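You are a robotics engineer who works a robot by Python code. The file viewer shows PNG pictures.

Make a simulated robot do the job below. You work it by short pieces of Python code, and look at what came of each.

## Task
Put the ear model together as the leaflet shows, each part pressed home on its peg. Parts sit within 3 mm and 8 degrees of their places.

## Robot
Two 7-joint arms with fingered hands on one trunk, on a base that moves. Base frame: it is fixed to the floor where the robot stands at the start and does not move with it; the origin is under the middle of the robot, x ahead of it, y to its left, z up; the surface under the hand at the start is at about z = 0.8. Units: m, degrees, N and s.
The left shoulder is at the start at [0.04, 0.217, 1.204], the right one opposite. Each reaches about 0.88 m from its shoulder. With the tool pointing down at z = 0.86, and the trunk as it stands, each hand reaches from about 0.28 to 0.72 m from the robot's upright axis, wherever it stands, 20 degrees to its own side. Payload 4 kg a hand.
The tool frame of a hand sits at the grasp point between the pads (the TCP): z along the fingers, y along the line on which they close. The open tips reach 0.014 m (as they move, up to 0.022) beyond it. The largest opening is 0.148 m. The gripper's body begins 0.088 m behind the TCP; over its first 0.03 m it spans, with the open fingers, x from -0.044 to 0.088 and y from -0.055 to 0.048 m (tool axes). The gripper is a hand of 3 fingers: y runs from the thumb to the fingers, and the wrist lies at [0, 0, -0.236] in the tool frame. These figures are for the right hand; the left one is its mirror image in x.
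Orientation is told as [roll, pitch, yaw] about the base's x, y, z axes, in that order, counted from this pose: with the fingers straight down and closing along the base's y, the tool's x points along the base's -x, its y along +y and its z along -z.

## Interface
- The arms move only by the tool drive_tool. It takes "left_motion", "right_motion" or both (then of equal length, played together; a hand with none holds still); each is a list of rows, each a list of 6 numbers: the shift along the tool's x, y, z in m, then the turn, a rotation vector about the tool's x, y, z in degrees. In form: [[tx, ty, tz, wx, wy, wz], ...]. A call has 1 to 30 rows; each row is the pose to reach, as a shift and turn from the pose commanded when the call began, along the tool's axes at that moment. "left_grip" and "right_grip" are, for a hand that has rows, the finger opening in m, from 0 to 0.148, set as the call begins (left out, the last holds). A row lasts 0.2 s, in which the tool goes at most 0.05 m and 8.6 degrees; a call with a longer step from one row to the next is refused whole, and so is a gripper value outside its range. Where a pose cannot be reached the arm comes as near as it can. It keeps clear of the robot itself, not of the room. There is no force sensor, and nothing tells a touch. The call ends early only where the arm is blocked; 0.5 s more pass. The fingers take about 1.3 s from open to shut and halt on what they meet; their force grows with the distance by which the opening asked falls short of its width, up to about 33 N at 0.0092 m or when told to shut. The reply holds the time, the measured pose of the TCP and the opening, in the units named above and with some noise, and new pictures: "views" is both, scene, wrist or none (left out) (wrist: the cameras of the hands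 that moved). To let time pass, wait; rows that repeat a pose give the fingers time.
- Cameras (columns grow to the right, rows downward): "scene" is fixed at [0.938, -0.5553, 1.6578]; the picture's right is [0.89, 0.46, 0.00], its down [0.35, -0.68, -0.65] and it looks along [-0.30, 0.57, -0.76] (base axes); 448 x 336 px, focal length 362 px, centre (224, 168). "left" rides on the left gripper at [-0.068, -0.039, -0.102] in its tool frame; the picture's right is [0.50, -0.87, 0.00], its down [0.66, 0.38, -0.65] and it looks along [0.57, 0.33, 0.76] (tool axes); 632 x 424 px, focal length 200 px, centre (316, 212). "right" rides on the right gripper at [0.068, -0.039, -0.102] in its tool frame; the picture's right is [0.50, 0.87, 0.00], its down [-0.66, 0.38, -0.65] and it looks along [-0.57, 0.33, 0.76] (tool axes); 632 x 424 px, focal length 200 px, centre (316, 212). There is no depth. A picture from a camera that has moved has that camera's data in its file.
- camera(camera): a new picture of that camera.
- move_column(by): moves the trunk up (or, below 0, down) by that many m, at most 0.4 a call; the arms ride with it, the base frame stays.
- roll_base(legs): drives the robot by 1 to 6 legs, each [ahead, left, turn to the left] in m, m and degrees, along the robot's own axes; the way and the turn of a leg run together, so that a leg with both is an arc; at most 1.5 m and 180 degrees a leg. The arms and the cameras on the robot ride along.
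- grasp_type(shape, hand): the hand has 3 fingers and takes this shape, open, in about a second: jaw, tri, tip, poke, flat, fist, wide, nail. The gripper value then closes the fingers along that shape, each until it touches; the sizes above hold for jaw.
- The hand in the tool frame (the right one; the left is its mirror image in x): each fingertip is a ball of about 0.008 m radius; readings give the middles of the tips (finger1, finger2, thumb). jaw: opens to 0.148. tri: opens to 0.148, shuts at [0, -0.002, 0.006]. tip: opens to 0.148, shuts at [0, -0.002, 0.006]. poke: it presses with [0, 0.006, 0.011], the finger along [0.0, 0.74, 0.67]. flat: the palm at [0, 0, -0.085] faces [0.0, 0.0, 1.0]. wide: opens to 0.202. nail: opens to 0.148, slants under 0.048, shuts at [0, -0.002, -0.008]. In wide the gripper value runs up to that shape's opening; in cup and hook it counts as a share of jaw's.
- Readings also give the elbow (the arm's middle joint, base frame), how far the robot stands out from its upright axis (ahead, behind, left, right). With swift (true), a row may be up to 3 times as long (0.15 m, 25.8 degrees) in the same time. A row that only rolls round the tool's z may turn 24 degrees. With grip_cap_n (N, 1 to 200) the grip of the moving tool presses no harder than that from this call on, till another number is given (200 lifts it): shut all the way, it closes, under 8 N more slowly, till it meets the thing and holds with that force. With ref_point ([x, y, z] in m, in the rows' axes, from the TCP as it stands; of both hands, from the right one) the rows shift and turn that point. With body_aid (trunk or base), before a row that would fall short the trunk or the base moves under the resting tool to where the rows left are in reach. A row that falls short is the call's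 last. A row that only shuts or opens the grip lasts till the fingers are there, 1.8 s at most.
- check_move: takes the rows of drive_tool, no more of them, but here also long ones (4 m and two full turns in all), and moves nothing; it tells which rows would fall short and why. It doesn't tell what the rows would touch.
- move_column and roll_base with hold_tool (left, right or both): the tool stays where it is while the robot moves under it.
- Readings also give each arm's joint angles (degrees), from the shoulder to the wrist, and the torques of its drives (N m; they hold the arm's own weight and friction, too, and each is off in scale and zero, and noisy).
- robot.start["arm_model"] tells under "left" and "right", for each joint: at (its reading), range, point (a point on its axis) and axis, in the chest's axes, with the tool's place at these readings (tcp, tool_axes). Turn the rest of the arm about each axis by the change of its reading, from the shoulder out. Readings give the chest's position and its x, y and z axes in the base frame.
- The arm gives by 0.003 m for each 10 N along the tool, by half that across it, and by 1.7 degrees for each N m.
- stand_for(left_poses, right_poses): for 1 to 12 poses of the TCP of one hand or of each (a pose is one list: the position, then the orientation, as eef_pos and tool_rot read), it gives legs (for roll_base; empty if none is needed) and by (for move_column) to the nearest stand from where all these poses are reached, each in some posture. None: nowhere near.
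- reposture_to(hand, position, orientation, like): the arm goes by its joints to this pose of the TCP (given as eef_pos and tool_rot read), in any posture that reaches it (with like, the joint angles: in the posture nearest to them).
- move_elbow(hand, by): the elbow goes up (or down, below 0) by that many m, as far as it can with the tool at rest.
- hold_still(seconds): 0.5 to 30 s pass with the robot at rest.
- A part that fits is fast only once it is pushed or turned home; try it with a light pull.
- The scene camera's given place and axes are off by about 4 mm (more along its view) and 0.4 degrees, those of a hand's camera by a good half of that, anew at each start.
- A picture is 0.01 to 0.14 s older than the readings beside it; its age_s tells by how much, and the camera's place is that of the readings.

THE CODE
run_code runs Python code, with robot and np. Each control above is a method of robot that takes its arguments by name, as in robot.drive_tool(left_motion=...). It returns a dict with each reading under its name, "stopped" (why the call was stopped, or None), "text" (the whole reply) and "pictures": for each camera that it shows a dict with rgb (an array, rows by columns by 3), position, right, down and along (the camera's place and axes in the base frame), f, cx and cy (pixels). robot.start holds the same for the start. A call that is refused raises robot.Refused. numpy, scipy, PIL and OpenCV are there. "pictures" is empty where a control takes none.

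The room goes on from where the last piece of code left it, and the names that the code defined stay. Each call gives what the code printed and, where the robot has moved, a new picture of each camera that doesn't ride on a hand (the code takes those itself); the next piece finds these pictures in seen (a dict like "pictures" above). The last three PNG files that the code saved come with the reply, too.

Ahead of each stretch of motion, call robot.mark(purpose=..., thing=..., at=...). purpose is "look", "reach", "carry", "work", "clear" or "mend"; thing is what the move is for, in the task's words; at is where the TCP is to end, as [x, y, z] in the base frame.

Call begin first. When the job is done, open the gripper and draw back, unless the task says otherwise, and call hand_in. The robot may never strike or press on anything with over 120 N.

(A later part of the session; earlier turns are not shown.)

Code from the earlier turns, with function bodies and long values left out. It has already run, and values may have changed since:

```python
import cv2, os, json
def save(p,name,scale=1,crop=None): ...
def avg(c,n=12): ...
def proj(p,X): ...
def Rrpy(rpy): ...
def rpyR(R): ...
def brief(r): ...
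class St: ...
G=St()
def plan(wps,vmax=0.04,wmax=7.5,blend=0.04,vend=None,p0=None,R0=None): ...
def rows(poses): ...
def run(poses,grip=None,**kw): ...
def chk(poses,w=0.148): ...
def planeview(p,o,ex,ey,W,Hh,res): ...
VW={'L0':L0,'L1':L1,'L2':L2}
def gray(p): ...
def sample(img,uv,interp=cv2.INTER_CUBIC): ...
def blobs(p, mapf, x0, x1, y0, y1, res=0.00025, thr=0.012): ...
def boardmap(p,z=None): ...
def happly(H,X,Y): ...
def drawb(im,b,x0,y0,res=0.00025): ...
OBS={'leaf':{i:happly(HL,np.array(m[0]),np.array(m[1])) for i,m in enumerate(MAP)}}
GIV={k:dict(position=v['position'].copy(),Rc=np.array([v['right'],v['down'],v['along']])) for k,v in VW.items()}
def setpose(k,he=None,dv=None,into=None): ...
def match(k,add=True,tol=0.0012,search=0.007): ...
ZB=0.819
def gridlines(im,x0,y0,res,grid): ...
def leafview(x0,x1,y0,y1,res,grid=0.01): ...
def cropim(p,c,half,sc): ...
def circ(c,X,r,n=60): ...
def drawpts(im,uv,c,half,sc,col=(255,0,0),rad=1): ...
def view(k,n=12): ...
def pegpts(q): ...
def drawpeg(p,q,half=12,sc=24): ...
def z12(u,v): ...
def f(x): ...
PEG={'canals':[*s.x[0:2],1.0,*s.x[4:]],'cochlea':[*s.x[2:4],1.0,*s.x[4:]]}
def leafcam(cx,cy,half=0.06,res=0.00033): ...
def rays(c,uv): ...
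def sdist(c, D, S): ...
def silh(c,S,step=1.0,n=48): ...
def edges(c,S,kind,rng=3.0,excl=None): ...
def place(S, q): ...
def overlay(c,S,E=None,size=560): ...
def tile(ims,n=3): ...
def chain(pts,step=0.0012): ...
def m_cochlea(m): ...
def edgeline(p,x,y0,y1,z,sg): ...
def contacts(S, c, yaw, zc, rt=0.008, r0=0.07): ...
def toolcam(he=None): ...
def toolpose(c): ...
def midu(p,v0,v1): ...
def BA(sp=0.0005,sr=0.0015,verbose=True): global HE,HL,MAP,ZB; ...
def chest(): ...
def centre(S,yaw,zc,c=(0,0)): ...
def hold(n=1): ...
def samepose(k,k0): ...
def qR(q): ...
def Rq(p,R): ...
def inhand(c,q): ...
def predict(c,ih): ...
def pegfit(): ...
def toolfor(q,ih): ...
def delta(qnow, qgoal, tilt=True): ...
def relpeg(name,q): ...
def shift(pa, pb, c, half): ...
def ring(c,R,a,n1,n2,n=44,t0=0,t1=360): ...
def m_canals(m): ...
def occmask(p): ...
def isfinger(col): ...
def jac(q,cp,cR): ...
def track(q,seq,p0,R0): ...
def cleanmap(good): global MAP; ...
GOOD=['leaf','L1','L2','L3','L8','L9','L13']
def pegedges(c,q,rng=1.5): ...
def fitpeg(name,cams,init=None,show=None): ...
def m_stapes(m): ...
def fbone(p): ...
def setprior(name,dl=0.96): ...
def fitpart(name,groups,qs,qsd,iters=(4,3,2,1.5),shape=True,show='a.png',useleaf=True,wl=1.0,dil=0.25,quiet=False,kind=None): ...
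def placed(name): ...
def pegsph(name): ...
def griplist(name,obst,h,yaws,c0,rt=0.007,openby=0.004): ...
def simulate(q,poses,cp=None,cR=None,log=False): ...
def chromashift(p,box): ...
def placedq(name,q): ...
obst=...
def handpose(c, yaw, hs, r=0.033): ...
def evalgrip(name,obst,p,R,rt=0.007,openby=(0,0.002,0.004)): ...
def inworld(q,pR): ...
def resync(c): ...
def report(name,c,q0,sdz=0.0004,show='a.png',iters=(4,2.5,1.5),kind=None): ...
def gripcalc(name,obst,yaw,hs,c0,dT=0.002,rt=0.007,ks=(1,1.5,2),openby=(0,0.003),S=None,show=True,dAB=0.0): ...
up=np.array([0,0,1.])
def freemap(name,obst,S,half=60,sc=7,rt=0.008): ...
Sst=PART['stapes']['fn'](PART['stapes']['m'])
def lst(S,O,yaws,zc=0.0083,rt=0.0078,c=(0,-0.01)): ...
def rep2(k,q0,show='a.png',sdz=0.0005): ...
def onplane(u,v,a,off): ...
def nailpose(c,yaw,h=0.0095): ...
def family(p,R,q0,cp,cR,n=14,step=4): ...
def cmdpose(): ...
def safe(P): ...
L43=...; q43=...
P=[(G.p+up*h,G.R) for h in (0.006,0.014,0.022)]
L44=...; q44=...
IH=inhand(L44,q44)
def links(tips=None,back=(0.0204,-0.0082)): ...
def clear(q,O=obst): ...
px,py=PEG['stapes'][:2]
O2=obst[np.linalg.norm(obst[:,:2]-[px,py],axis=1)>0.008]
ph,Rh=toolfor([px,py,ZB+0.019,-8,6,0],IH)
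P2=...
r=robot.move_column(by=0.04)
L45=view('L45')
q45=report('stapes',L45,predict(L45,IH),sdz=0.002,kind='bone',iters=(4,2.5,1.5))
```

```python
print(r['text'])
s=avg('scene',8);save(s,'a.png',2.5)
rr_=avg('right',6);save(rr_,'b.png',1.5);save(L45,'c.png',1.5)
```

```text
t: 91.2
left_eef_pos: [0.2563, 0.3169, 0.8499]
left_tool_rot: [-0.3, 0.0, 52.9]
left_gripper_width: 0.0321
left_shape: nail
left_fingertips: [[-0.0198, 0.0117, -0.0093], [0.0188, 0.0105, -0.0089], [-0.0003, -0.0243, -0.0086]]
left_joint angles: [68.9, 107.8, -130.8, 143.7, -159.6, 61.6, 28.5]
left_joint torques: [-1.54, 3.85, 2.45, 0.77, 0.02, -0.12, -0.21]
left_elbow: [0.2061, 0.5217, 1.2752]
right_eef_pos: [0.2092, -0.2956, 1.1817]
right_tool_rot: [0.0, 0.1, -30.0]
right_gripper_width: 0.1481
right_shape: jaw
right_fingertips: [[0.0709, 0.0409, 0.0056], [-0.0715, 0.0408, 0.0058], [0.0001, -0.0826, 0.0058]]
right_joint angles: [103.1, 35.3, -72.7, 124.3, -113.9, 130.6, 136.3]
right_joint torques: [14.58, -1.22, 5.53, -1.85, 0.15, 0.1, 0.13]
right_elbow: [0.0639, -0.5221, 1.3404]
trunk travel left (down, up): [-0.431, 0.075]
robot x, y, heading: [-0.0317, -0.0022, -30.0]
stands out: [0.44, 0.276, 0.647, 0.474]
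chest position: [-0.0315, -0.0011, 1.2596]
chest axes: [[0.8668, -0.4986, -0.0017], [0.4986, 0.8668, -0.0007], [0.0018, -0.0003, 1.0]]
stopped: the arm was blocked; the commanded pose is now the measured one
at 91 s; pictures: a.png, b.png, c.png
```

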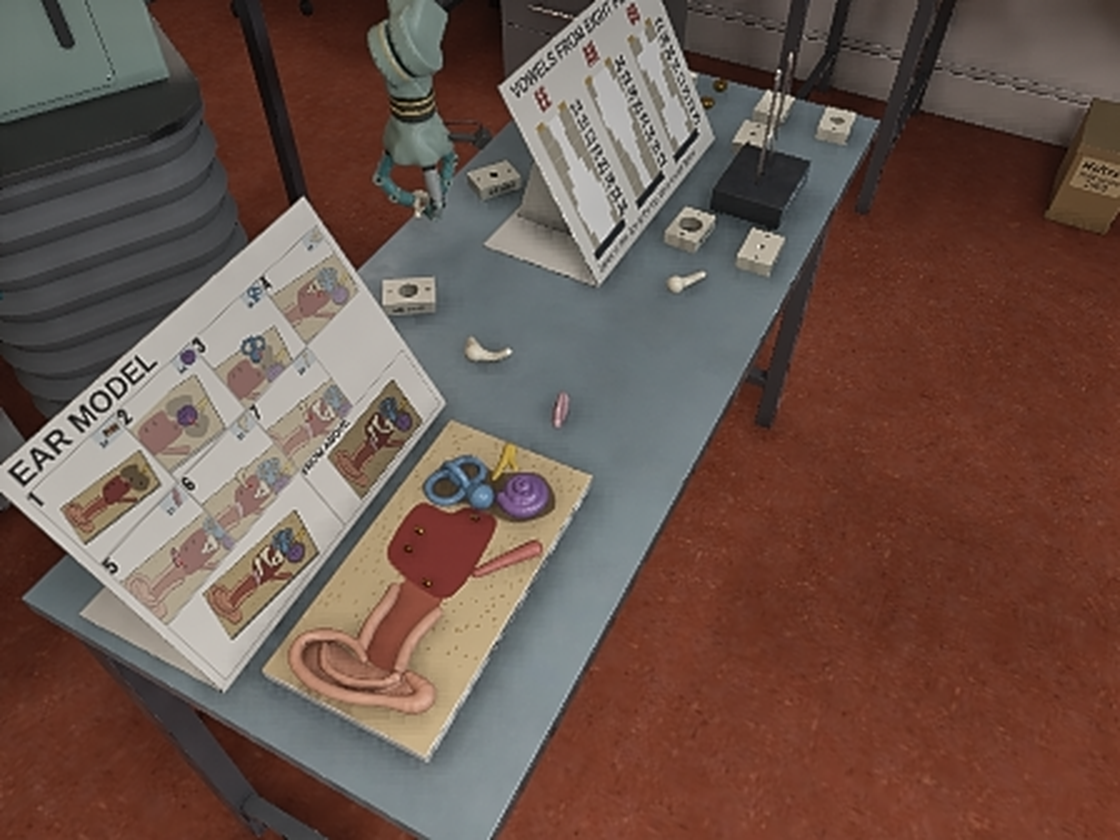

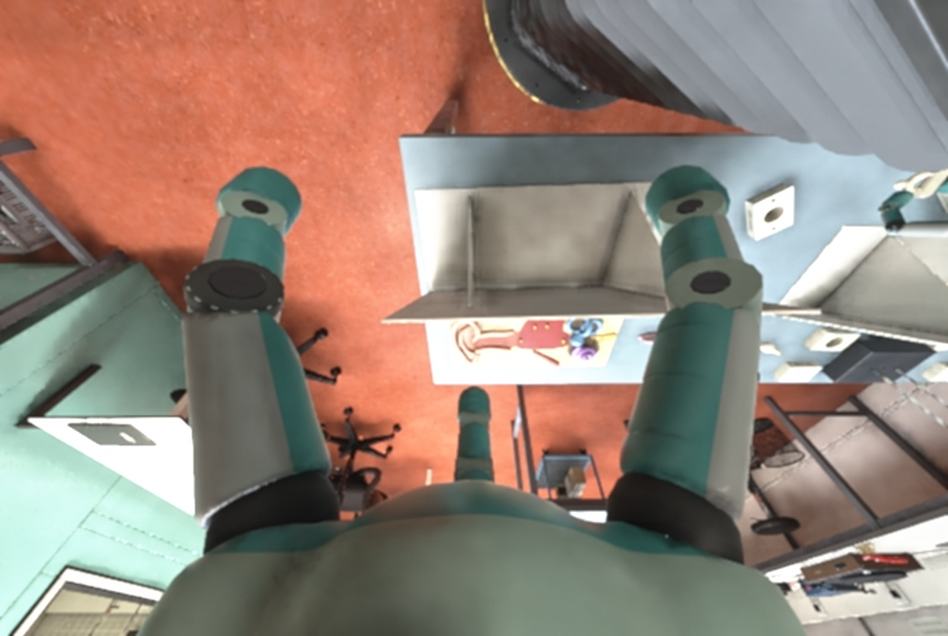

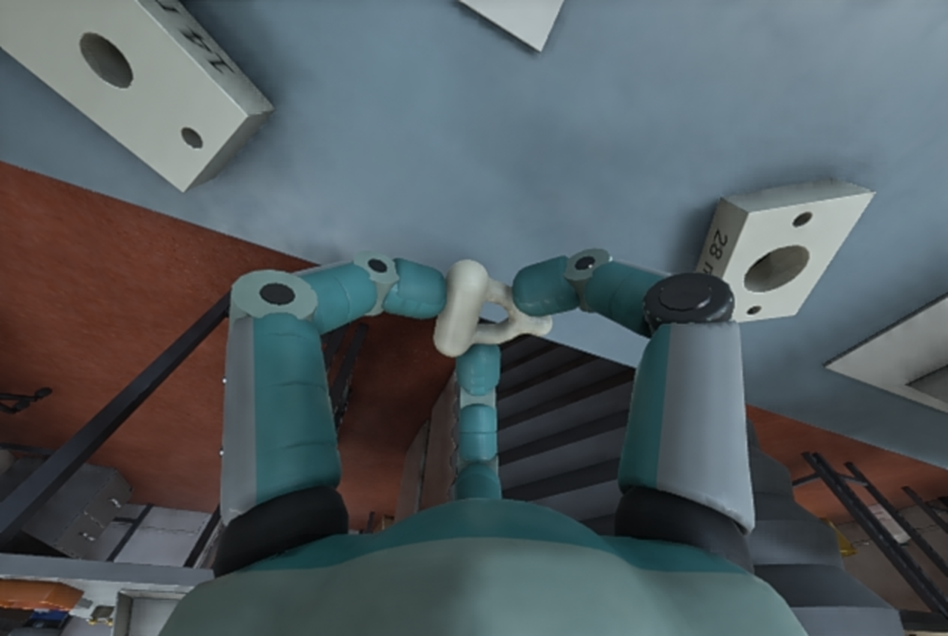

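```python
G.p=np.array([0.2560,0.3169,0.8510]);G.R=Rrpy([-0.3,0,52.9])
IH=inhand(L45,(np.array(q45)+np.array(predict(L45,IH)))/2)
ph,Rh=toolfor([px,py,ZB+0.019,-5,6,0],IH);print(ph,rpyR(Rh))
for z1,z2 in ((0.845,0.85),(0.838,0.845)):
    P2=plan([((0.288,0.285,z1),52),((0.345,0.215,z2),50),((0.50,0.14,0.876),44),(ph+up*0.035,Rh),(ph,Rh)],vmax=0.035,blend=0.05)
    q2,_,cl=simulate(G.r['left_joint angles'],P2[:7],log=True);chk(P2,0.05)
```

```text
[ 0.59066108 -0.11058566  0.8387067 ] [ 1.61165729 -4.31077193 39.59298677]
[0.264 0.309 0.849] [  70.  105. -130.  143. -158.   63.   29.] [0.22 0.52 1.27] 0.132 0.0
[0.288 0.284 0.846] [  72.   99. -128.  142. -156.   67.   31.] [0.26 0.5  1.25] 0.111 0.0
[0.31  0.258 0.847] [  74.   93. -126.  141. -153.   70.   32.] [0.29 0.49 1.24] 0.094 0.0
[0.333 0.232 0.849] [  76.   88. -124.  139. -150.   72.   32.] [0.32 0.47 1.23] 0.079 0.0
[0.36  0.21  0.853] [  78.   83. -122.  136. -145.   74.   30.] [0.34 0.45 1.23] 0.069 0.0
[0.389 0.194 0.857] [  81.   80. -120.  131. -140.   74.   26.] [0.36 0.43 1.23] 0.068 0.0
[0.42  0.179 0.863] [  83.   77. -118.  126. -135.   75.   22.] [0.37 0.42 1.23] 0.077 0.0
19 every row is in reach
left fingertips at the last pose, as now bent (base frame): [[0.597, -0.09, 0.851], [0.567, -0.115, 0.848], [0.604, -0.13, 0.849]]
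min leaflet clearance 0.03544310609102415
[0.264 0.309 0.848] [  70.  105. -130.  143. -159.   63.   30.] [0.22 0.52 1.27] 0.132 0.0
[0.287 0.285 0.84 ] [  72.   98. -130.  141. -157.   65.   32.] [0.26 0.5  1.25] 0.111 0.0
[0.31  0.258 0.841] [  74.   92. -128.  140. -154.   69.   33.] [0.29 0.48 1.24] 0.092 0.0
[0.332 0.233 0.844] [  76.   87. -126.  138. -151.   71.   33.] [0.32 0.47 1.23] 0.077 0.0
[0.359 0.211 0.848] [  79.   83. -123.  135. -146.   73.   31.] [0.34 0.45 1.23] 0.067 0.0
[0.389 0.194 0.854] [  81.   80. -121.  131. -140.   73.   27.] [0.36 0.43 1.23] 0.066 0.0
[0.419 0.179 0.86 ] [  84.   77. -120.  126. -135.   74.   22.] [0.37 0.42 1.23] 0.076 0.0
19 every row is in reach
left fingertips at the last pose, as now bent (base frame): [[0.597, -0.09, 0.851], [0.567, -0.115, 0.848], [0.604, -0.13, 0.849]]
min leaflet clearance 0.03609624541974267
at 91 s; pictures: scene
```

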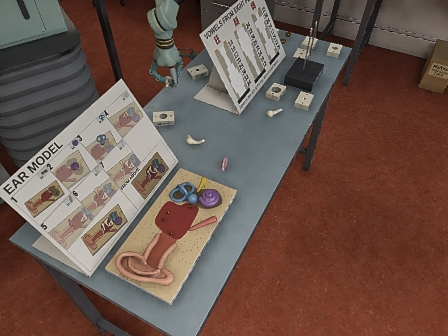

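```python
P2=plan([((0.286,0.283,0.846),52),((0.345,0.20,0.851),50),((0.50,0.125,0.876),44),(ph+up*0.035,Rh),(ph,Rh)],vmax=0.035,blend=0.05)
print(simulate(G.r['left_joint angles'],P2)[2])
if safe(P2):
    robot.mark(purpose='carry',thing='stirrup',at=[float(x) for x in ph])
    run(P2);L46=view('L46');match('L46');save(L46,'b.png',3,(170,90,470,320))
```

```text
0.07220781532292866
t 95.6 stopped None pos [0.5884, -0.1135, 0.84] rot [1.3, -4.4, 39.8] w 0.0311 elbow [0.4631, 0.1013, 1.1872]
  q [79.4, 23.5, -107.4, 62.5, -116.3, 81.9, -1.8] tq [21.12, -1.26, 5.39, -2.48, -0.25, -0.3, -0.11] chest [-0.0314, -0.0009, 1.2593] base [-0.0318, -0.0022, -30.0]
  cmd [ 0.5907 -0.1106  0.8387] [ 1.6 -4.3 39.6] tips [[-0.0185, 0.0113, -0.0087], [0.0188, 0.0105, -0.0089], [-0.0003, -0.0243, -0.0086]]
L46 blobs 86 matched 77 shift [ 0.0005 -0.    ]
at 96 s; pictures: scene, b.png
```

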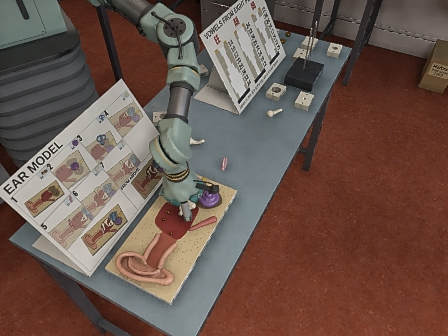

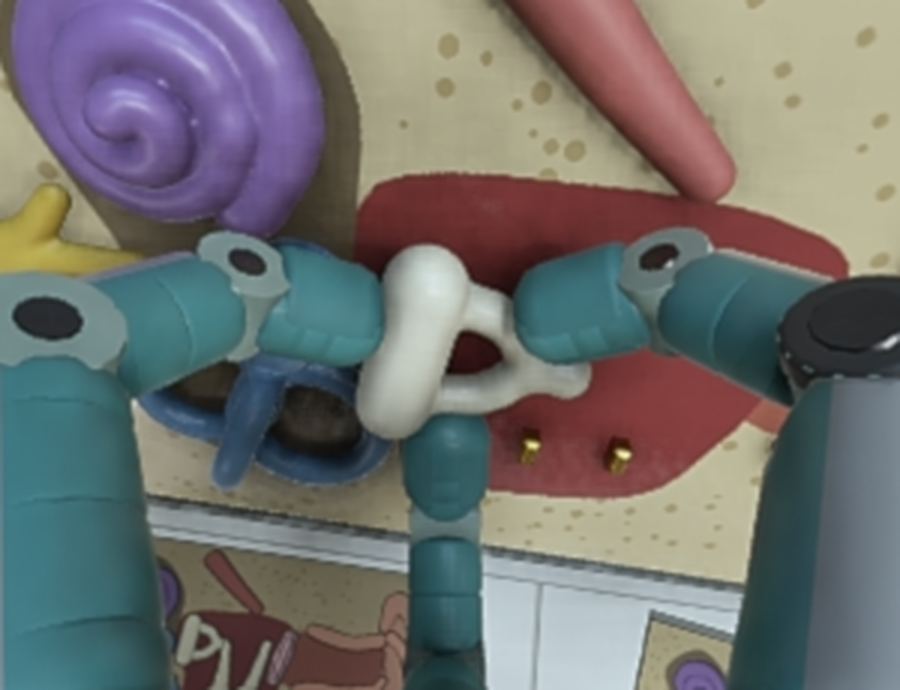

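```python
BA();px,py=PEG['stapes'][:2]
qp=predict(L46,IH);print('pred',relpeg('stapes',qp))
q46=report('stapes',L46,qp,sdz=0.001,kind='bone_red',iters=(4,2.5,1.5));print(relpeg('stapes',q46))
print(PEG)
```

```text
HE [-1.35 -1.4  -1.88 -5.76  4.75  4.53  0.18] sd [0.14 1.22 1.42 0.39 0.59 0.66 0.34] ZB 0.81966 1.87
leaf 93 med 0.068 
L41 0 med None [0. 0. 0. 0. 0. 0.] tool-cmd [ 1.4  0.4 -0.4] [-0.27 -0.19  0.17]
L42 0 med None [0. 0. 0. 0. 0. 0.] tool-cmd [ 1.1 -0.6 -0.7] [-0.26 -0.14  0.21]
L43 0 med None [0. 0. 0. 0. 0. 0.] tool-cmd [ 1.4  0.7 -0.9] [-0.24 -0.17 -0.13]
L44 0 med None [0. 0. 0. 0. 0. 0.] tool-cmd [ 1.7 -0.3 -1.2] [-0.31 -0.05 -0.19]
L45 0 med None [0. 0. 0. 0. 0. 0.] tool-cmd [ 0.8 -0.3 28.8] [-0.29 -0.08 -0.15]
L46 83 med 0.048 [ 0.1 -0.4 -0.9 -0.4 -0.8 -0.3] tool-cmd [-2.2 -2.9  1.7] [-0.11 -0.19  0.23]
pred [-2.22 -2.91 20.27 -4.76  5.89 -0.16]
res [(127, 0.05)] dil [-0.07]
pose [ 0.5883 -0.1048  0.8393] [-6.1  7.1  0.8] sd [0.3  0.06 0.4  0.24 0.32 0.52]
tool-cmd [-2.2 -2.9  1.7] hand in part frame [ 1.1 -8.5  2.2] [-4.6 -0.4 46.2]
tips in part frame [[5.2, 13.1, 10.1], [-20.0, -14.3, 10.1], [18.2, -24.6, 12.7]]
[-1.97 -2.61 19.64 -6.09  7.12  0.79]
{'canals': [np.float64(0.5815503240061181), np.float64(-0.07611761529090072), 1.0, np.float64(0.004445202387749613), np.float64(0.002313325399454293), np.float64(0.006430498605238026), np.float64(0.00144086675970241), np.float64(0.001240568148012661)], 'cochlea': [np.float64(0.6233845527198948), np.float64(-0.05007825550279898), 1.0, np.float64(0.004445202387749613), np.float64(0.002313325399454293), np.float64(0.006430498605238026), np.float64(0.00144086675970241), np.float64(0.001240568148012661)], 'stapes': [np.float64(0.5902237847059231), np.float64(-0.10215419706994017), 1.0, np.float64(0.004445202387749613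), np.float64(0.002313325399454293), np.float64(0.006430498605238026), np.float64(0.00144086675970241), np.float64(0.001240568148012661)], 'incus': [np.float64(0.5449632313084246), np.float64(-0.14423620495345468), 1.0, np.float64(0.004445202387749613), np.float64(0.002313325399454293), np.float64(0.006430498605238026), np.float64(0.00144086675970241), np.float64(0.001240568148012661)], 'malleus': [np.float64(0.5474573409860896), np.float64(-0.16962844110389041), 1.0, np.float64(0.004445202387749613), np.float64(0.002313325399454293), np.float64(0.006430498605238026), np.float64(0.00144086675970241), np.float64(0.001240568148012661)], 'eardrum': [np.float64(0.5880124074354025), np.float64(-0.1946467780706298), 1.0, np.float64(0.004445202387749613), np.float64(0.002313325399454293), np.float64(0.006430498605238026), np.float64(0.00144086675970241), np.float64(0.001240568148012661)]}
at 96 s; pictures: a.png
```

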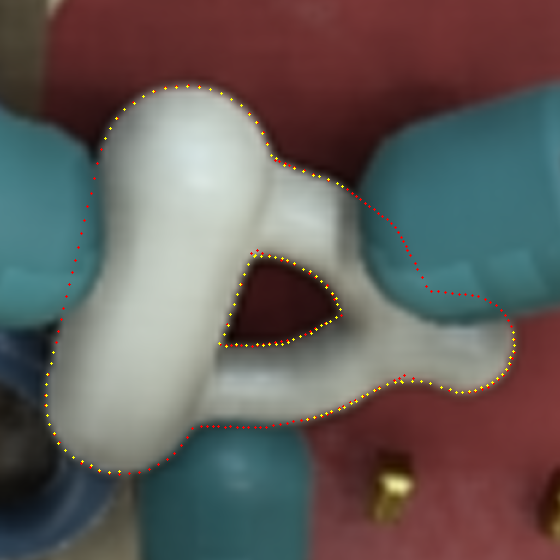

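```python
print(GOOD)
def visible(c,name):
    uv=proj(c,np.array([*PEG[name][:2],ZB+0.003]));return 20<uv[0]<612 and 20<uv[1]<404
ims=[]
for k in VW:
    c=VW[k]
    if k in OBS and len(OBS[k])>25 and visible(c,'stapes') and np.linalg.norm(c['position']-[px,py,ZB])<0.24:
        im=drawpeg(c,PEG['stapes'],10,12);cv2.putText(im,k,(4,14),0,0.5,(255,255,0),1);ims.append(im)
for n in ('incus','malleus'): ims.append(drawpeg(L46,PEG[n],10,12))
save(tile(ims,5),'a.png')
```

```text
['leaf', 'L1', 'L2', 'L3', 'L8', 'L9', 'L13', 'L17', 'L21', 'L25']
at 96 s; pictures: a.png
```

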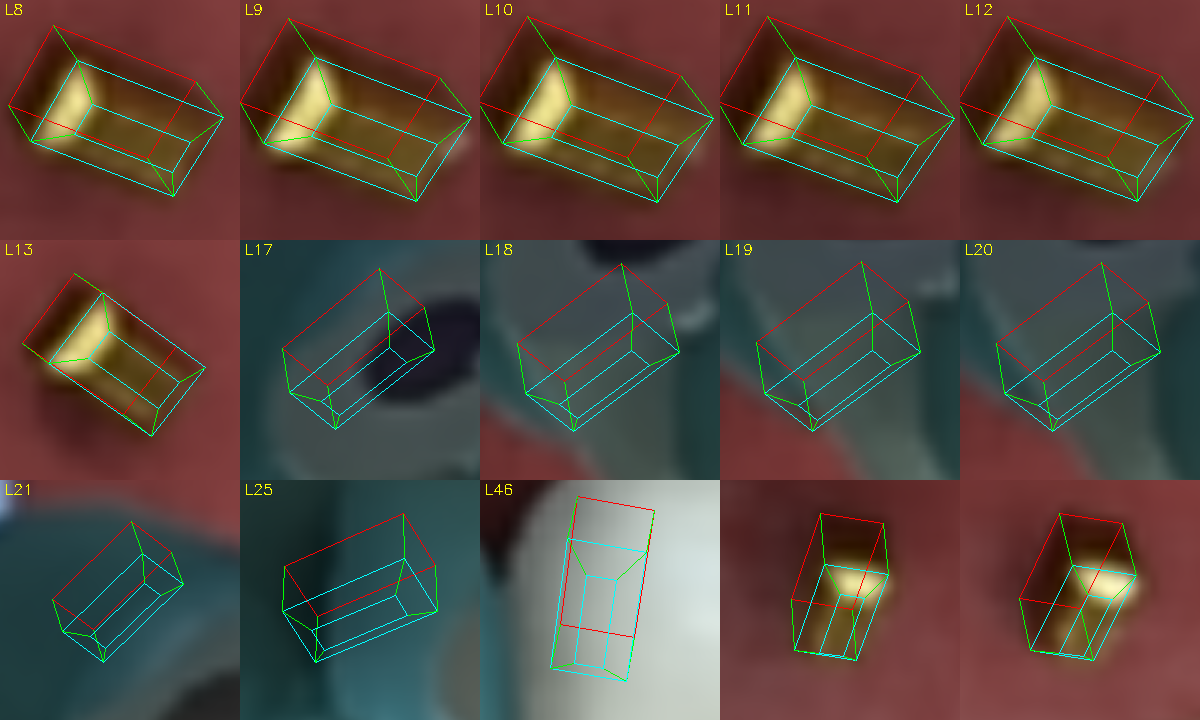

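```python
fitpeg('stapes',[VW[k] for k in ('L8','L9','L12','L13')]);px,py=PEG['stapes'][:2]
IH=inhand(L46,q46)
for psi in (-5,-8):
    for h in (0.0064,0.005,0.004):
        print(psi,h,np.array(clear([px+0.0003,py,ZB+h,psi,min(8,np.degrees(h/0.036)*0.9),0],O2)[0]).tolist())
goal=[px+0.0002,py,ZB+0.0085,-6.5,8,0]
pc,Rc=delta(q46,goal)
P=plan([(pc+up*0.006,Rc),(pc,Rc)],vmax=0.005,blend=0.003)
if safe(P):
    run(P);L47=view('L47');match('L47');BA(verbose=False)
    qp=predict(L47,IH);print('pred',relpeg('stapes',qp))
    q47=report('stapes',L47,qp,sdz=0.0006,kind='bone_red',iters=(3,2,1.5));print(relpeg('stapes',q47),ZB);save(L47,'b.png',3,(170,90,470,320))
```

```text
stapes [ 0.59019 -0.10211] 0.21
-5 0.0064 [[0.5, 2.2, 10.2], [12.9, 12.7, 6.7], [36.9, 49.4, 7.4]]
-5 0.005 [[-0.5, 1.0, 8.6], [12.1, 11.9, 5.5], [36.6, 49.0, 6.4]]
-5 0.004 [[-1.3, -0.0, 7.3], [11.6, 11.3, 4.8], [36.4, 48.7, 6.0]]
-8 0.0064 [[1.3, 3.2, 10.1], [11.5, 11.3, 6.8], [37.0, 49.6, 7.2]]
-8 0.005 [[0.4, 2.0, 8.6], [10.7, 10.5, 5.6], [36.8, 49.3, 6.3]]
-8 0.004 [[-0.5, 1.0, 7.3], [10.1, 9.8, 4.9], [36.6, 48.9, 6.0]]
t 96.9 stopped None pos [0.5915, -0.1104, 0.8285] rot [1.6, -5.4, 39.3] w 0.0311 elbow [0.4599, 0.1003, 1.1821]
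  q [78.3, 22.6, -107.8, 60.7, -116.8, 81.1, -2.4] tq [21.43, -1.71, 5.17, -3.58, -0.12, -0.25, -0.18] chest [-0.0314, -0.0009, 1.2593] base [-0.0318, -0.0022, -30.0]
  cmd [ 0.5928 -0.1079  0.8275] [ 1.8 -5.4 39.1] tips [[-0.0185, 0.0113, -0.0087], [0.0188, 0.0105, -0.0089], [-0.0003, -0.0243, -0.0086]]
L47 blobs 85 matched 79 shift [ 0.0005 -0.    ]
pred [ 1.   -0.09  7.36 -6.54  7.88  0.17]
res [(124, 0.08)] dil [0.02]
pose [ 0.5908 -0.1023  0.8282] [-6.4  7.7  0.6] sd [0.26 0.05 0.35 0.24 0.3  0.49]
tool-cmd [-1.4 -3.   1.4] hand in part frame [ 1.4 -8.4  1.8] [-4.7 -0.8 46.1]
tips in part frame [[5.6, 13.2, 9.8], [-19.7, -14.2, 9.6], [18.5, -24.6, 12.4]]
[ 0.62 -0.2   7.69 -6.42  7.75  0.59] 0.8205123553661482
at 97 s; pictures: scene, a.png, b.png
```

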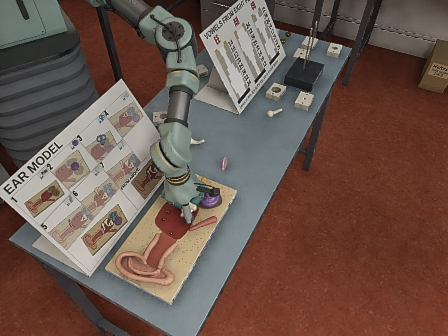

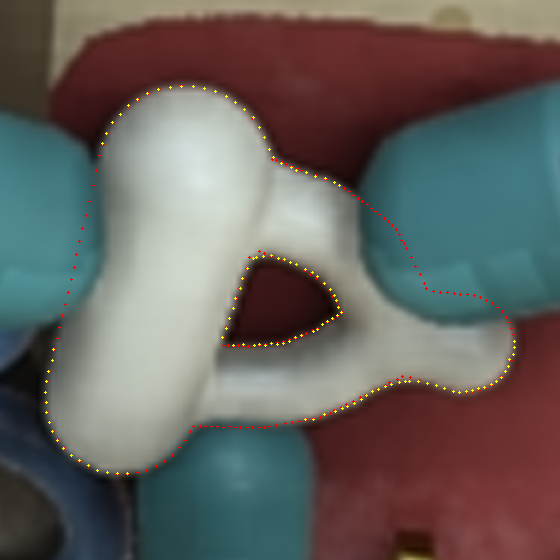

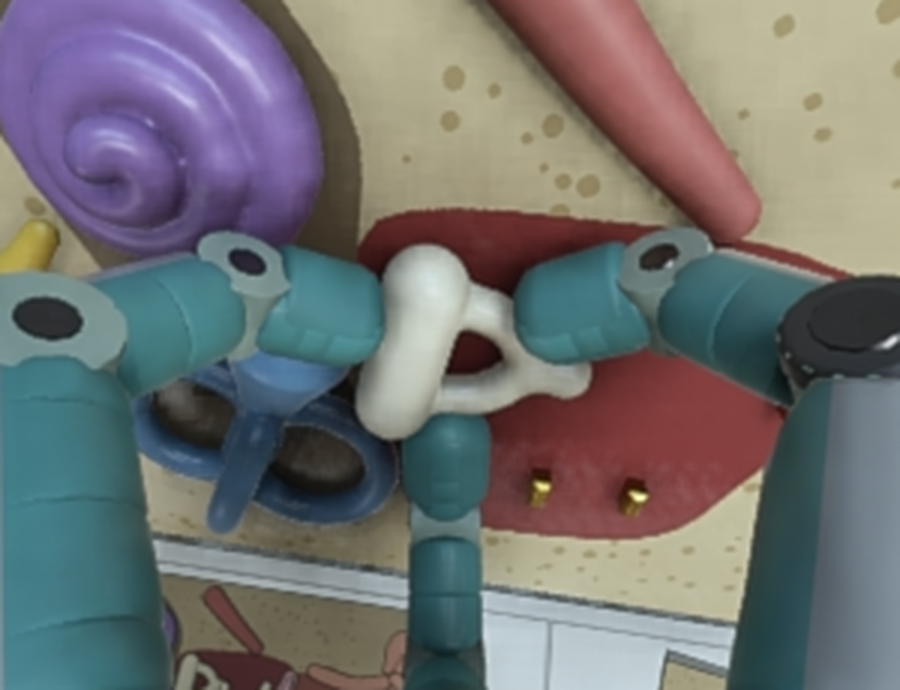

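```python
qn=(np.array(q47)*2+np.array(qp))/3;IH=inhand(L47,qn)
goal=[px+0.0002,py+0.0001,ZB+0.0036,-4.5,5.5,0]
pc,Rc=delta(qn,goal);pm,Rm=delta(qn,[px+0.0002,py+0.0001,ZB+0.006,-5.5,7,0])
P=[(pm,Rm),((pm+pc)/2,Rc),(pc,Rc)]
if safe(P):
    run(P);L48=view('L48');match('L48');BA(verbose=False)
    qp=predict(L48,IH);print('pred',relpeg('stapes',qp))
    q48=report('stapes',L48,qp,sdz=0.0015,kind='bone_red',iters=(3,2,1.5));print(relpeg('stapes',q48),ZB);save(L48,'b.png',3,(170,90,470,320))
```

```text
t 97.8 stopped None pos [0.5907, -0.1097, 0.8252] rot [-0.3, -4.3, 41.0] w 0.0311 elbow [0.461, 0.1077, 1.1771]
  q [77.6, 24.4, -106.7, 63.1, -117.5, 78.7, 1.0] tq [20.73, -1.09, 5.79, -2.79, -0.04, -0.31, -0.15] chest [-0.0314, -0.0009, 1.2593] base [-0.0318, -0.0022, -30.0]
  cmd [ 0.5924 -0.1076  0.8238] [-0.4 -4.5 41.2] tips [[-0.0185, 0.0113, -0.0087], [0.0188, 0.0105, -0.0089], [-0.0003, -0.0243, -0.0086]]
L48 blobs 92 matched 78 shift [-0.     -0.0005]
pred [-0.09  0.36  3.41 -4.92  5.58  0.05]
res [(123, 0.07)] dil [0.01]
pose [ 0.5898 -0.1018  0.8248] [-4.9  5.5  0.2] sd [0.31 0.07 0.43 0.24 0.33 0.54]
tool-cmd [-1.7 -2.7  1.8] hand in part frame [ 1.6 -8.3  1.5] [-4.7 -0.9 46.1]
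tips in part frame [[5.8, 13.2, 9.6], [-19.5, -14.2, 9.3], [18.7, -24.5, 12.1]]
[-0.41  0.27  3.81 -4.9   5.46  0.19] 0.8210404325682459
at 98 s; pictures: scene, a.png, b.png
```

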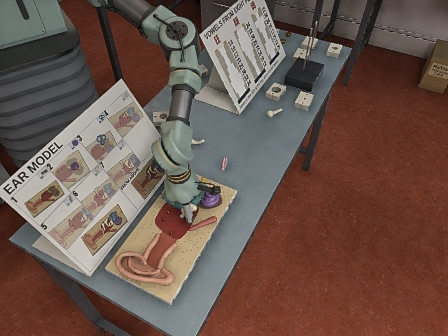

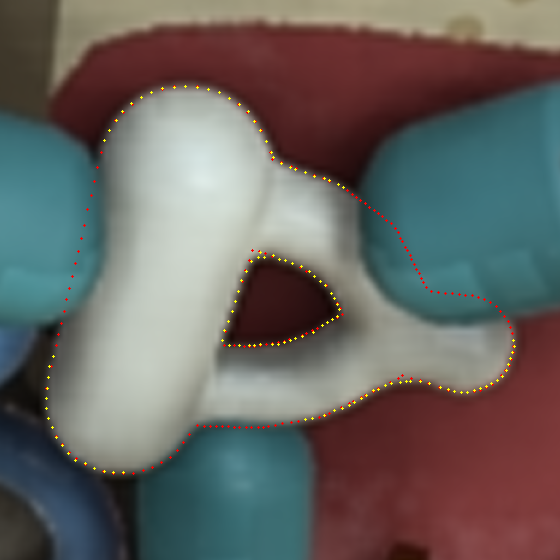

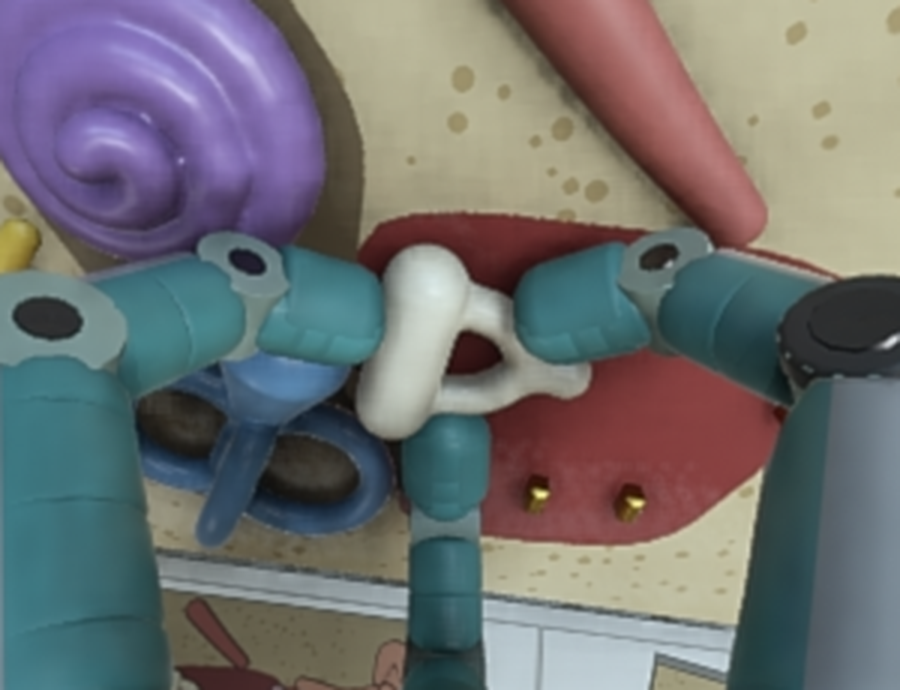

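```python
qn=(np.array(q48)+np.array(qp))/2;IH=inhand(L48,qn)
pc,Rc=delta(qn,[px+0.0001,py+0.0001,ZB+0.0004,-3,0.8,0])
P=plan([(pc,Rc)],vmax=0.0025,wmax=3)
if safe(P):
    robot.mark(purpose='work',thing='stirrup',at=[float(x) for x in pc])
    run(P);L49=view('L49');match('L49');BA(verbose=False)
    qp=predict(L49,IH);print('pred',relpeg('stapes',qp))
    q49=report('stapes',L49,qp,sdz=0.0015,kind='bone_red',iters=(3,2,1.5));print(relpeg('stapes',q49),ZB);save(L49,'b.png',3,(170,90,470,320))
```

```text
t 98.8 stopped None pos [0.5921, -0.1112, 0.826] rot [-3.6, -1.9, 43.3] w 0.0314 elbow [0.4661, 0.1267, 1.1757]
  q [76.6, 27.2, -104.4, 66.1, -117.9, 75.4, 4.6] tq [17.97, -0.58, 4.9, -2.32, -0.1, -0.78, -0.09] chest [-0.0315, -0.0009, 1.2593] base [-0.0317, -0.0023, -30.0]
  cmd [ 0.593  -0.1078  0.8211] [-4.  -1.5 43.3] tips [[-0.0185, 0.0113, -0.0087], [0.0188, 0.0105, -0.0089], [-0.0003, -0.0243, -0.0086]]
L49 blobs 88 matched 77 shift [0.0005 0.0015]
pred [ 0.73 -0.22  3.65 -2.85  1.59 -0.1 ]
res [(120, 0.06)] dil [-0.06]
pose [ 0.5906 -0.1022  0.8257] [-2.8  5.8  1.8] sd [0.3  0.11 0.43 0.24 0.33 0.55]
tool-cmd [-1.  -3.   5.2] hand in part frame [ 1.8 -8.4  1.4] [-9.1  0.7 46.1]
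tips in part frame [[5.7, 13.7, 8.0], [-19.6, -13.7, 8.8], [18.4, -23.7, 13.8]]
[ 0.36 -0.13  4.64 -2.79  5.82  1.83] 0.8211071480522361
at 99 s; pictures: scene, a.png, b.png
```

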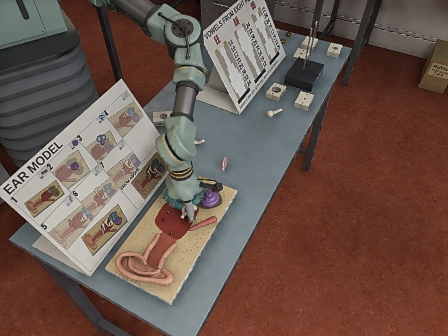

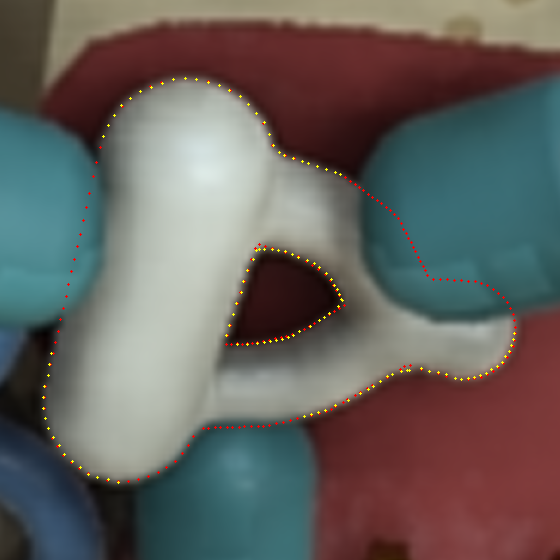

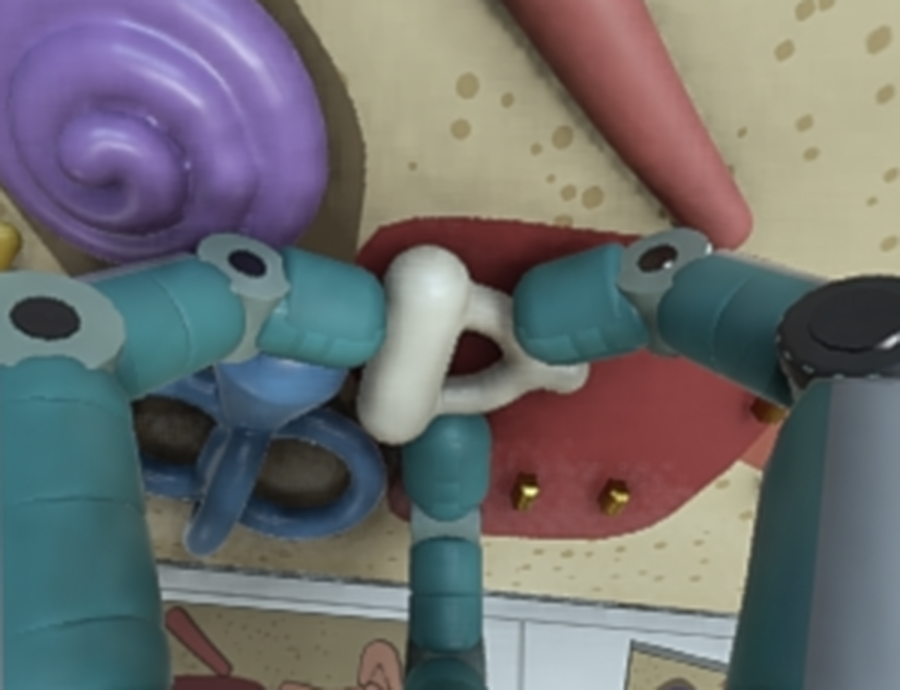

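```python
p1=G.p+[0.0007,0,0.0038];R1=G.R.copy()
P=[(p1,R1),(p1+[0.0003,0,0.0005],R1),(p1+[0.0003,0,0.001],R1),(p1+[0.0003,0,0.004],R1),(p1+[0.0003,0.001,0.012],R1),(p1+[0.0003,0.002,0.019],R1)]
if safe(P):
    robot.mark(purpose='clear',thing='stirrup',at=[float(x) for x in P[-1][0]])
    run(P,0.039);L50=view('L50');match('L50');BA(verbose=False)
    q50=report('stapes',L50,[px,py,ZB+0.002,-2,3,0],sdz=0.002,kind='bone_red',iters=(5,3,2,1.5));print(relpeg('stapes',q50),ZB);save(L50,'b.png',3,(170,90,470,320))
```

```text
t 100.4 stopped None pos [0.5922, -0.1093, 0.8447] rot [-3.8, -1.6, 43.3] w 0.0385 elbow [0.4657, 0.1368, 1.1871]
  q [78.6, 28.7, -104.3, 69.0, -117.6, 76.9, 4.9] tq [21.39, -0.12, 5.71, -2.5, -0.09, -0.16, -0.16] chest [-0.0314, -0.001, 1.2593] base [-0.0318, -0.0022, -30.0]
  cmd [ 0.594  -0.1058  0.8439] [-4.  -1.5 43.3] tips [[-0.0234, 0.0125, -0.0089], [0.023, 0.013, -0.0081], [-0.0004, -0.0276, -0.0083]]
L50 blobs 85 matched 84 shift [0.001  0.0005]
res [(117, 0.1)] dil [-0.11]
pose [ 0.5909 -0.1016  0.8212] [-1.9  0.8 -0.1] sd [0.45 0.18 0.79 0.31 0.66 0.76]
tool-cmd [-2.  -3.1  1.1] hand in part frame [ 1.3 -6.9 23.8] [-4.3 -0.9 45.3]
tips in part frame [[8.4, 18.9, 32.1], [-24.6, -13.8, 30.6], [20.6, -25.7, 34.2]]
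[ 0.69  0.5   0.2  -1.94  0.78 -0.08] 0.8209915429379963
at 100 s; pictures: scene, a.png, b.png
```

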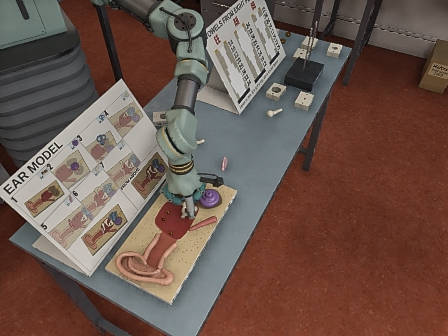

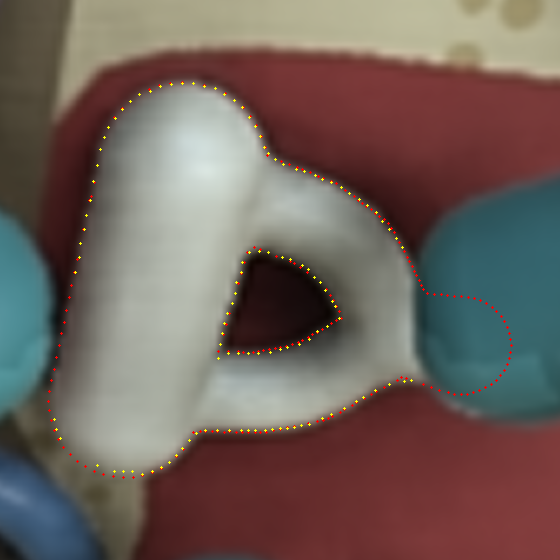

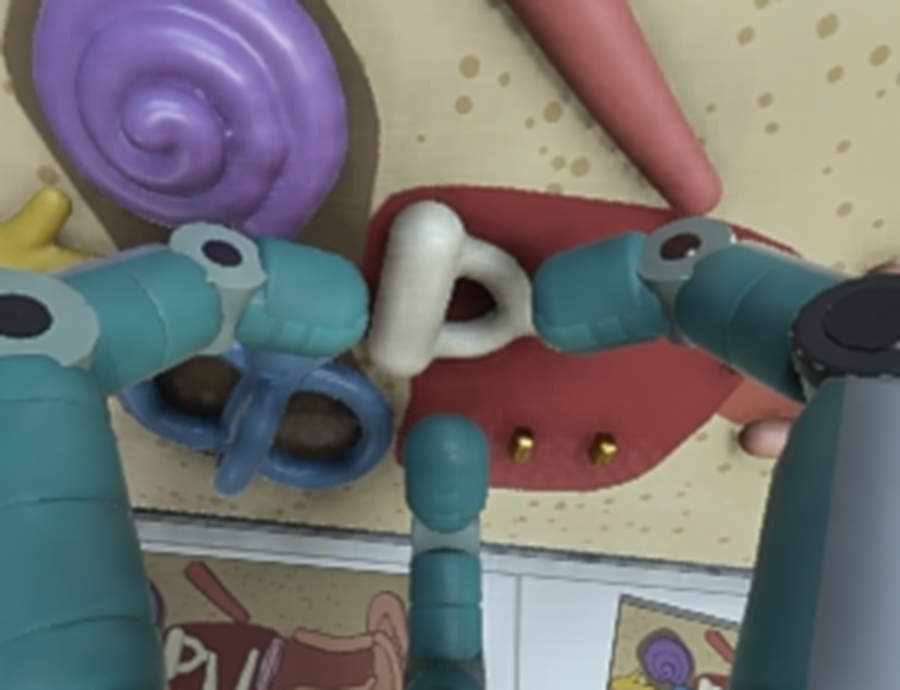

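```python
pt,Rt=toolpose(L50);off=G.p-pt
pc=np.array([q50[0],q50[1]-0.007,ZB+0.0146])+off;Rc=Rrpy([0,0,-0.6])
P=plan([(pc+up*0.010,Rrpy([0,0,8])),(pc+up*0.003,Rc)],vmax=0.006,wmax=8,blend=0.003)
if safe(P+[(pc-up*0.007,Rc)]):
    robot.mark(purpose='work',thing='stirrup',at=[float(x) for x in pc-off])
    run(P,0.012);L51=view('L51');match('L51');BA(verbose=False)
    pt,Rt=toolpose(L51);print(np.round((pt+np.array(G.r['left_fingertips'])@Rt.T-[q50[0],q50[1],ZB])*1000,1),ZB);save(L51,'b.png',3,(170,90,470,320))
```

```text
t 102.5 stopped None pos [0.591, -0.1071, 0.8398] rot [-0.1, 0.1, -0.7] w 0.0119 elbow [0.4661, 0.1188, 1.1918]
  q [79.9, 25.8, -108.4, 62.5, -109.3, 77.2, -44.8] tq [21.08, -1.59, 5.24, -3.09, -0.05, -0.26, -0.14] chest [-0.0314, -0.001, 1.2593] base [-0.0318, -0.0022, -30.0]
  cmd [ 0.5929 -0.1055  0.8375] [ 0.   0.  -0.6] tips [[-0.0126, 0.0072, -0.0089], [0.0113, 0.0066, -0.0083], [0.0006, -0.0131, -0.0078]]
L51 blobs 73 matched 64 shift [-0.002  -0.0005]
[[ 12.6   0.4  28. ]
 [-11.3   0.   27.5]
 [ -0.8 -19.8  27. ]] 0.8205536171527062
at 103 s; pictures: scene, b.png
```

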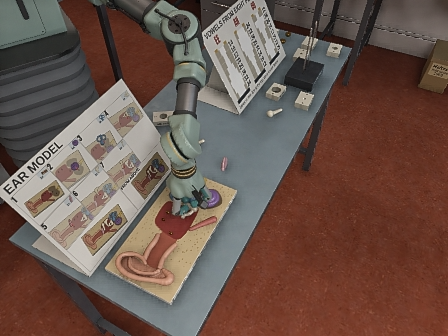

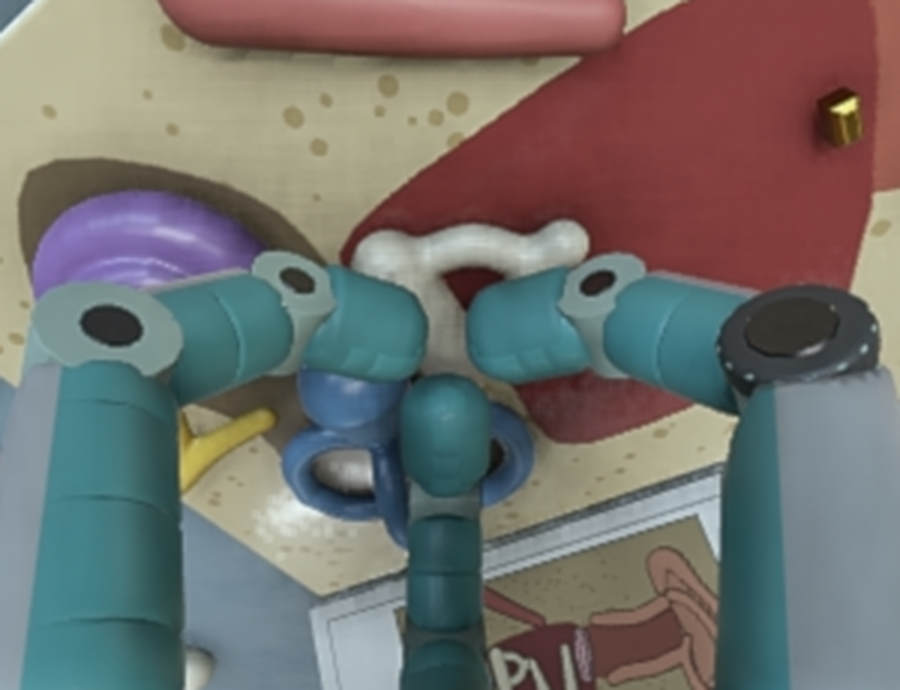

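```python
def force(r0,r1):
    cp,cR=chest();p,R,pts,J=jac(np.array(r1['left_joint angles']),cp,cR);dt=np.array(r1['left_joint torques'])-np.array(r0['left_joint torques'])
    Jv=J[:3]*180/np.pi;a=Jv[2];return round(float(-(a@dt)/(a@a)),1)
r0=G.r;p0=G.p.copy()
P=[(p0-up*d,G.R) for d in (0.003,0.0055,0.008,0.0105,0.0115)]
run(P);L52=view('L52');match('L52');BA(verbose=False)
pt,Rt=toolpose(L52);print(np.round((pt+np.array(G.r['left_fingertips'])@Rt.T-[q50[0],q50[1],ZB])*1000,1),ZB,'force',force(r0,G.r),np.round((pt-G.p)*1000,1));save(L52,'b.png',3,(170,90,470,320))
```

```text
t 103.7 stopped None pos [0.5909, -0.1089, 0.8303] rot [-0.1, 0.2, -0.6] w 0.0123 elbow [0.4646, 0.1155, 1.1845]
  q [78.9, 25.3, -108.3, 61.1, -109.2, 76.6, -45.3] tq [18.02, -1.24, 4.05, -2.81, -0.31, -0.77, -0.14] chest [-0.0315, -0.001, 1.2593] base [-0.0317, -0.0022, -30.0]
  cmd [ 0.5929 -0.1055  0.826 ] [ 0.   0.  -0.6] tips [[-0.011, 0.0072, -0.0087], [0.0119, 0.007, -0.0085], [0.0006, -0.0131, -0.0078]]
L52 blobs 74 matched 66 shift [ 0.001  -0.0005]
[[ 11.3   0.5  19.6]
 [-11.6   0.5  19.5]
 [ -0.4 -19.7  18.8]] 0.8208324135805934 force 5.5 [-1.8 -2.7  5.7]
at 104 s; pictures: scene, b.png
```

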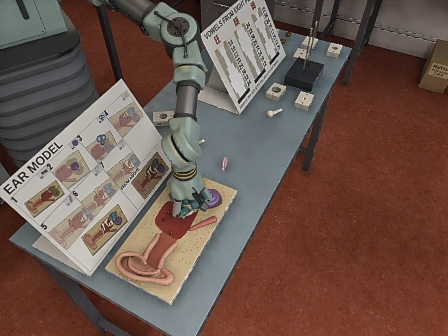

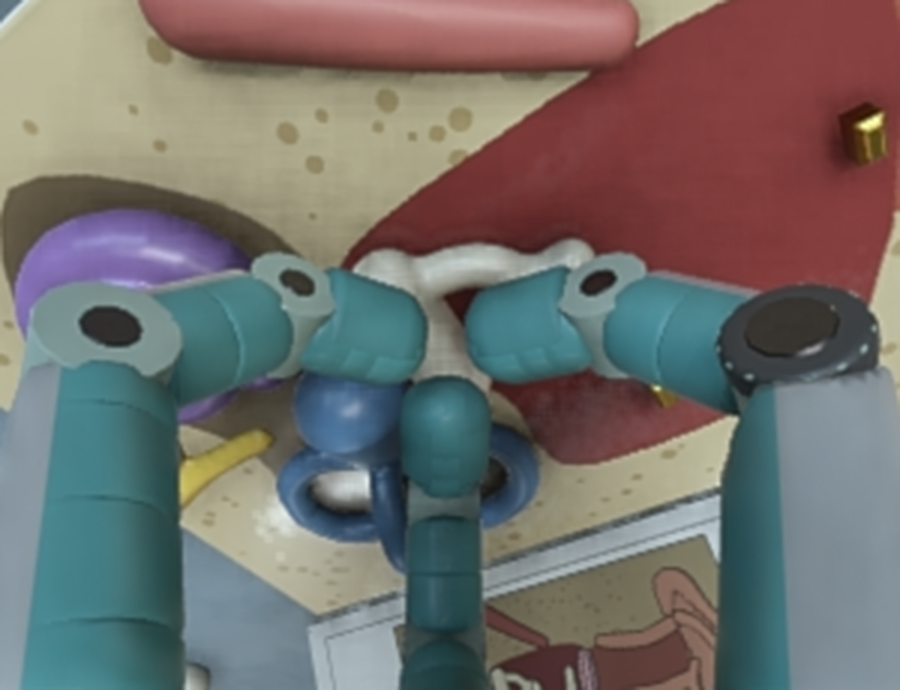

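```python
p0=G.p.copy()
run([(p0-up*0.0025,G.R),(p0-up*0.0045,G.R)]);L53=view('L53');match('L53');BA(verbose=False)
pt,Rt=toolpose(L53);print(np.round((pt+np.array(G.r['left_fingertips'])@Rt.T-[q50[0],q50[1],ZB])*1000,1),ZB,'force',force(r0,G.r),np.round((pt-G.p)*1000,1));save(L53,'b.png',3,(170,90,470,320))
for k in ('L9','L10','L11','L12','L17','L18','L19','L20'):
    r=GIV[k]['r'];print(k,r['left_joint torques'],np.round((np.array(r['left_eef_pos'])-GIV[k]['cmd'][0])*1000,1),np.round((toolpose(VW[k])[0]-GIV[k]['cmd'][0])*1000,1))
```

```text
t 104.7 stopped None pos [0.5913, -0.1088, 0.8308] rot [-0.1, 0.3, -0.3] w 0.0125 elbow [0.4622, 0.115, 1.1844]
  q [78.8, 25.0, -108.3, 60.4, -109.0, 76.7, -45.6] tq [14.07, -3.28, 2.57, -3.32, -0.45, -1.44, -0.19] chest [-0.0317, -0.0005, 1.2594] base [-0.0316, -0.0022, -30.0]
  cmd [ 0.5929 -0.1055  0.8215] [ 0.   0.  -0.6] tips [[-0.011, 0.0072, -0.0087], [0.0119, 0.007, -0.0085], [0.0006, -0.0131, -0.0078]]
L53 blobs 76 matched 71 shift [-0.001   0.0005]
[[ 12.4   0.   19.1]
 [-10.5   0.   19. ]
 [  0.7 -20.2  18.2]] 0.8206535680240623 force 12.4 [-0.7 -3.2  9.5]
L9 [20.33, 0.79, 5.36, -1.37, 0.04, -0.18, -0.12] [ 2.3 -0.5  1.1] [ 1.1 -1.1  0.6]
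L10 [16.26, 0.19, 3.81, -1.53, 0.09, -0.26, -0.21] [ 1.5 -0.8  4.4] [ 1.4 -1.5  3.6]
L11 [13.67, -0.61, 3.07, -2.07, -0.13, -0.76, -0.19] [ 1.7 -1.   6.9] [ 1.6 -1.7  6.2]
L12 [20.6, 1.57, 4.72, -0.64, 0.25, 0.54, -0.12] [ 1.4 -0.8 -0.1] [ 1.3 -1.5 -0.9]
L17 [20.64, -1.38, 6.15, -2.61, -0.1, -0.24, -0.08] [0.6 0.1 0.8] [ 0.3 -0.5  1.3]
L18 [19.42, -0.54, 4.86, -2.58, 0.13, 0.16, -0.1] [-0.8  0.4  2.2] [0.6 0.5 1.7]
L19 [15.3, -1.34, 3.14, -3.09, -0.24, -0.32, -0.18] [ 0.6 -0.1  6. ] [ 1.1 -0.9  6.6]
L20 [20.36, 0.89, 4.74, -2.78, 0.01, 0.59, -0.17] [ 1.6 -0.2  0.2] [ 0.6 -0.5 -0.4]
at 105 s; pictures: scene, b.png
```

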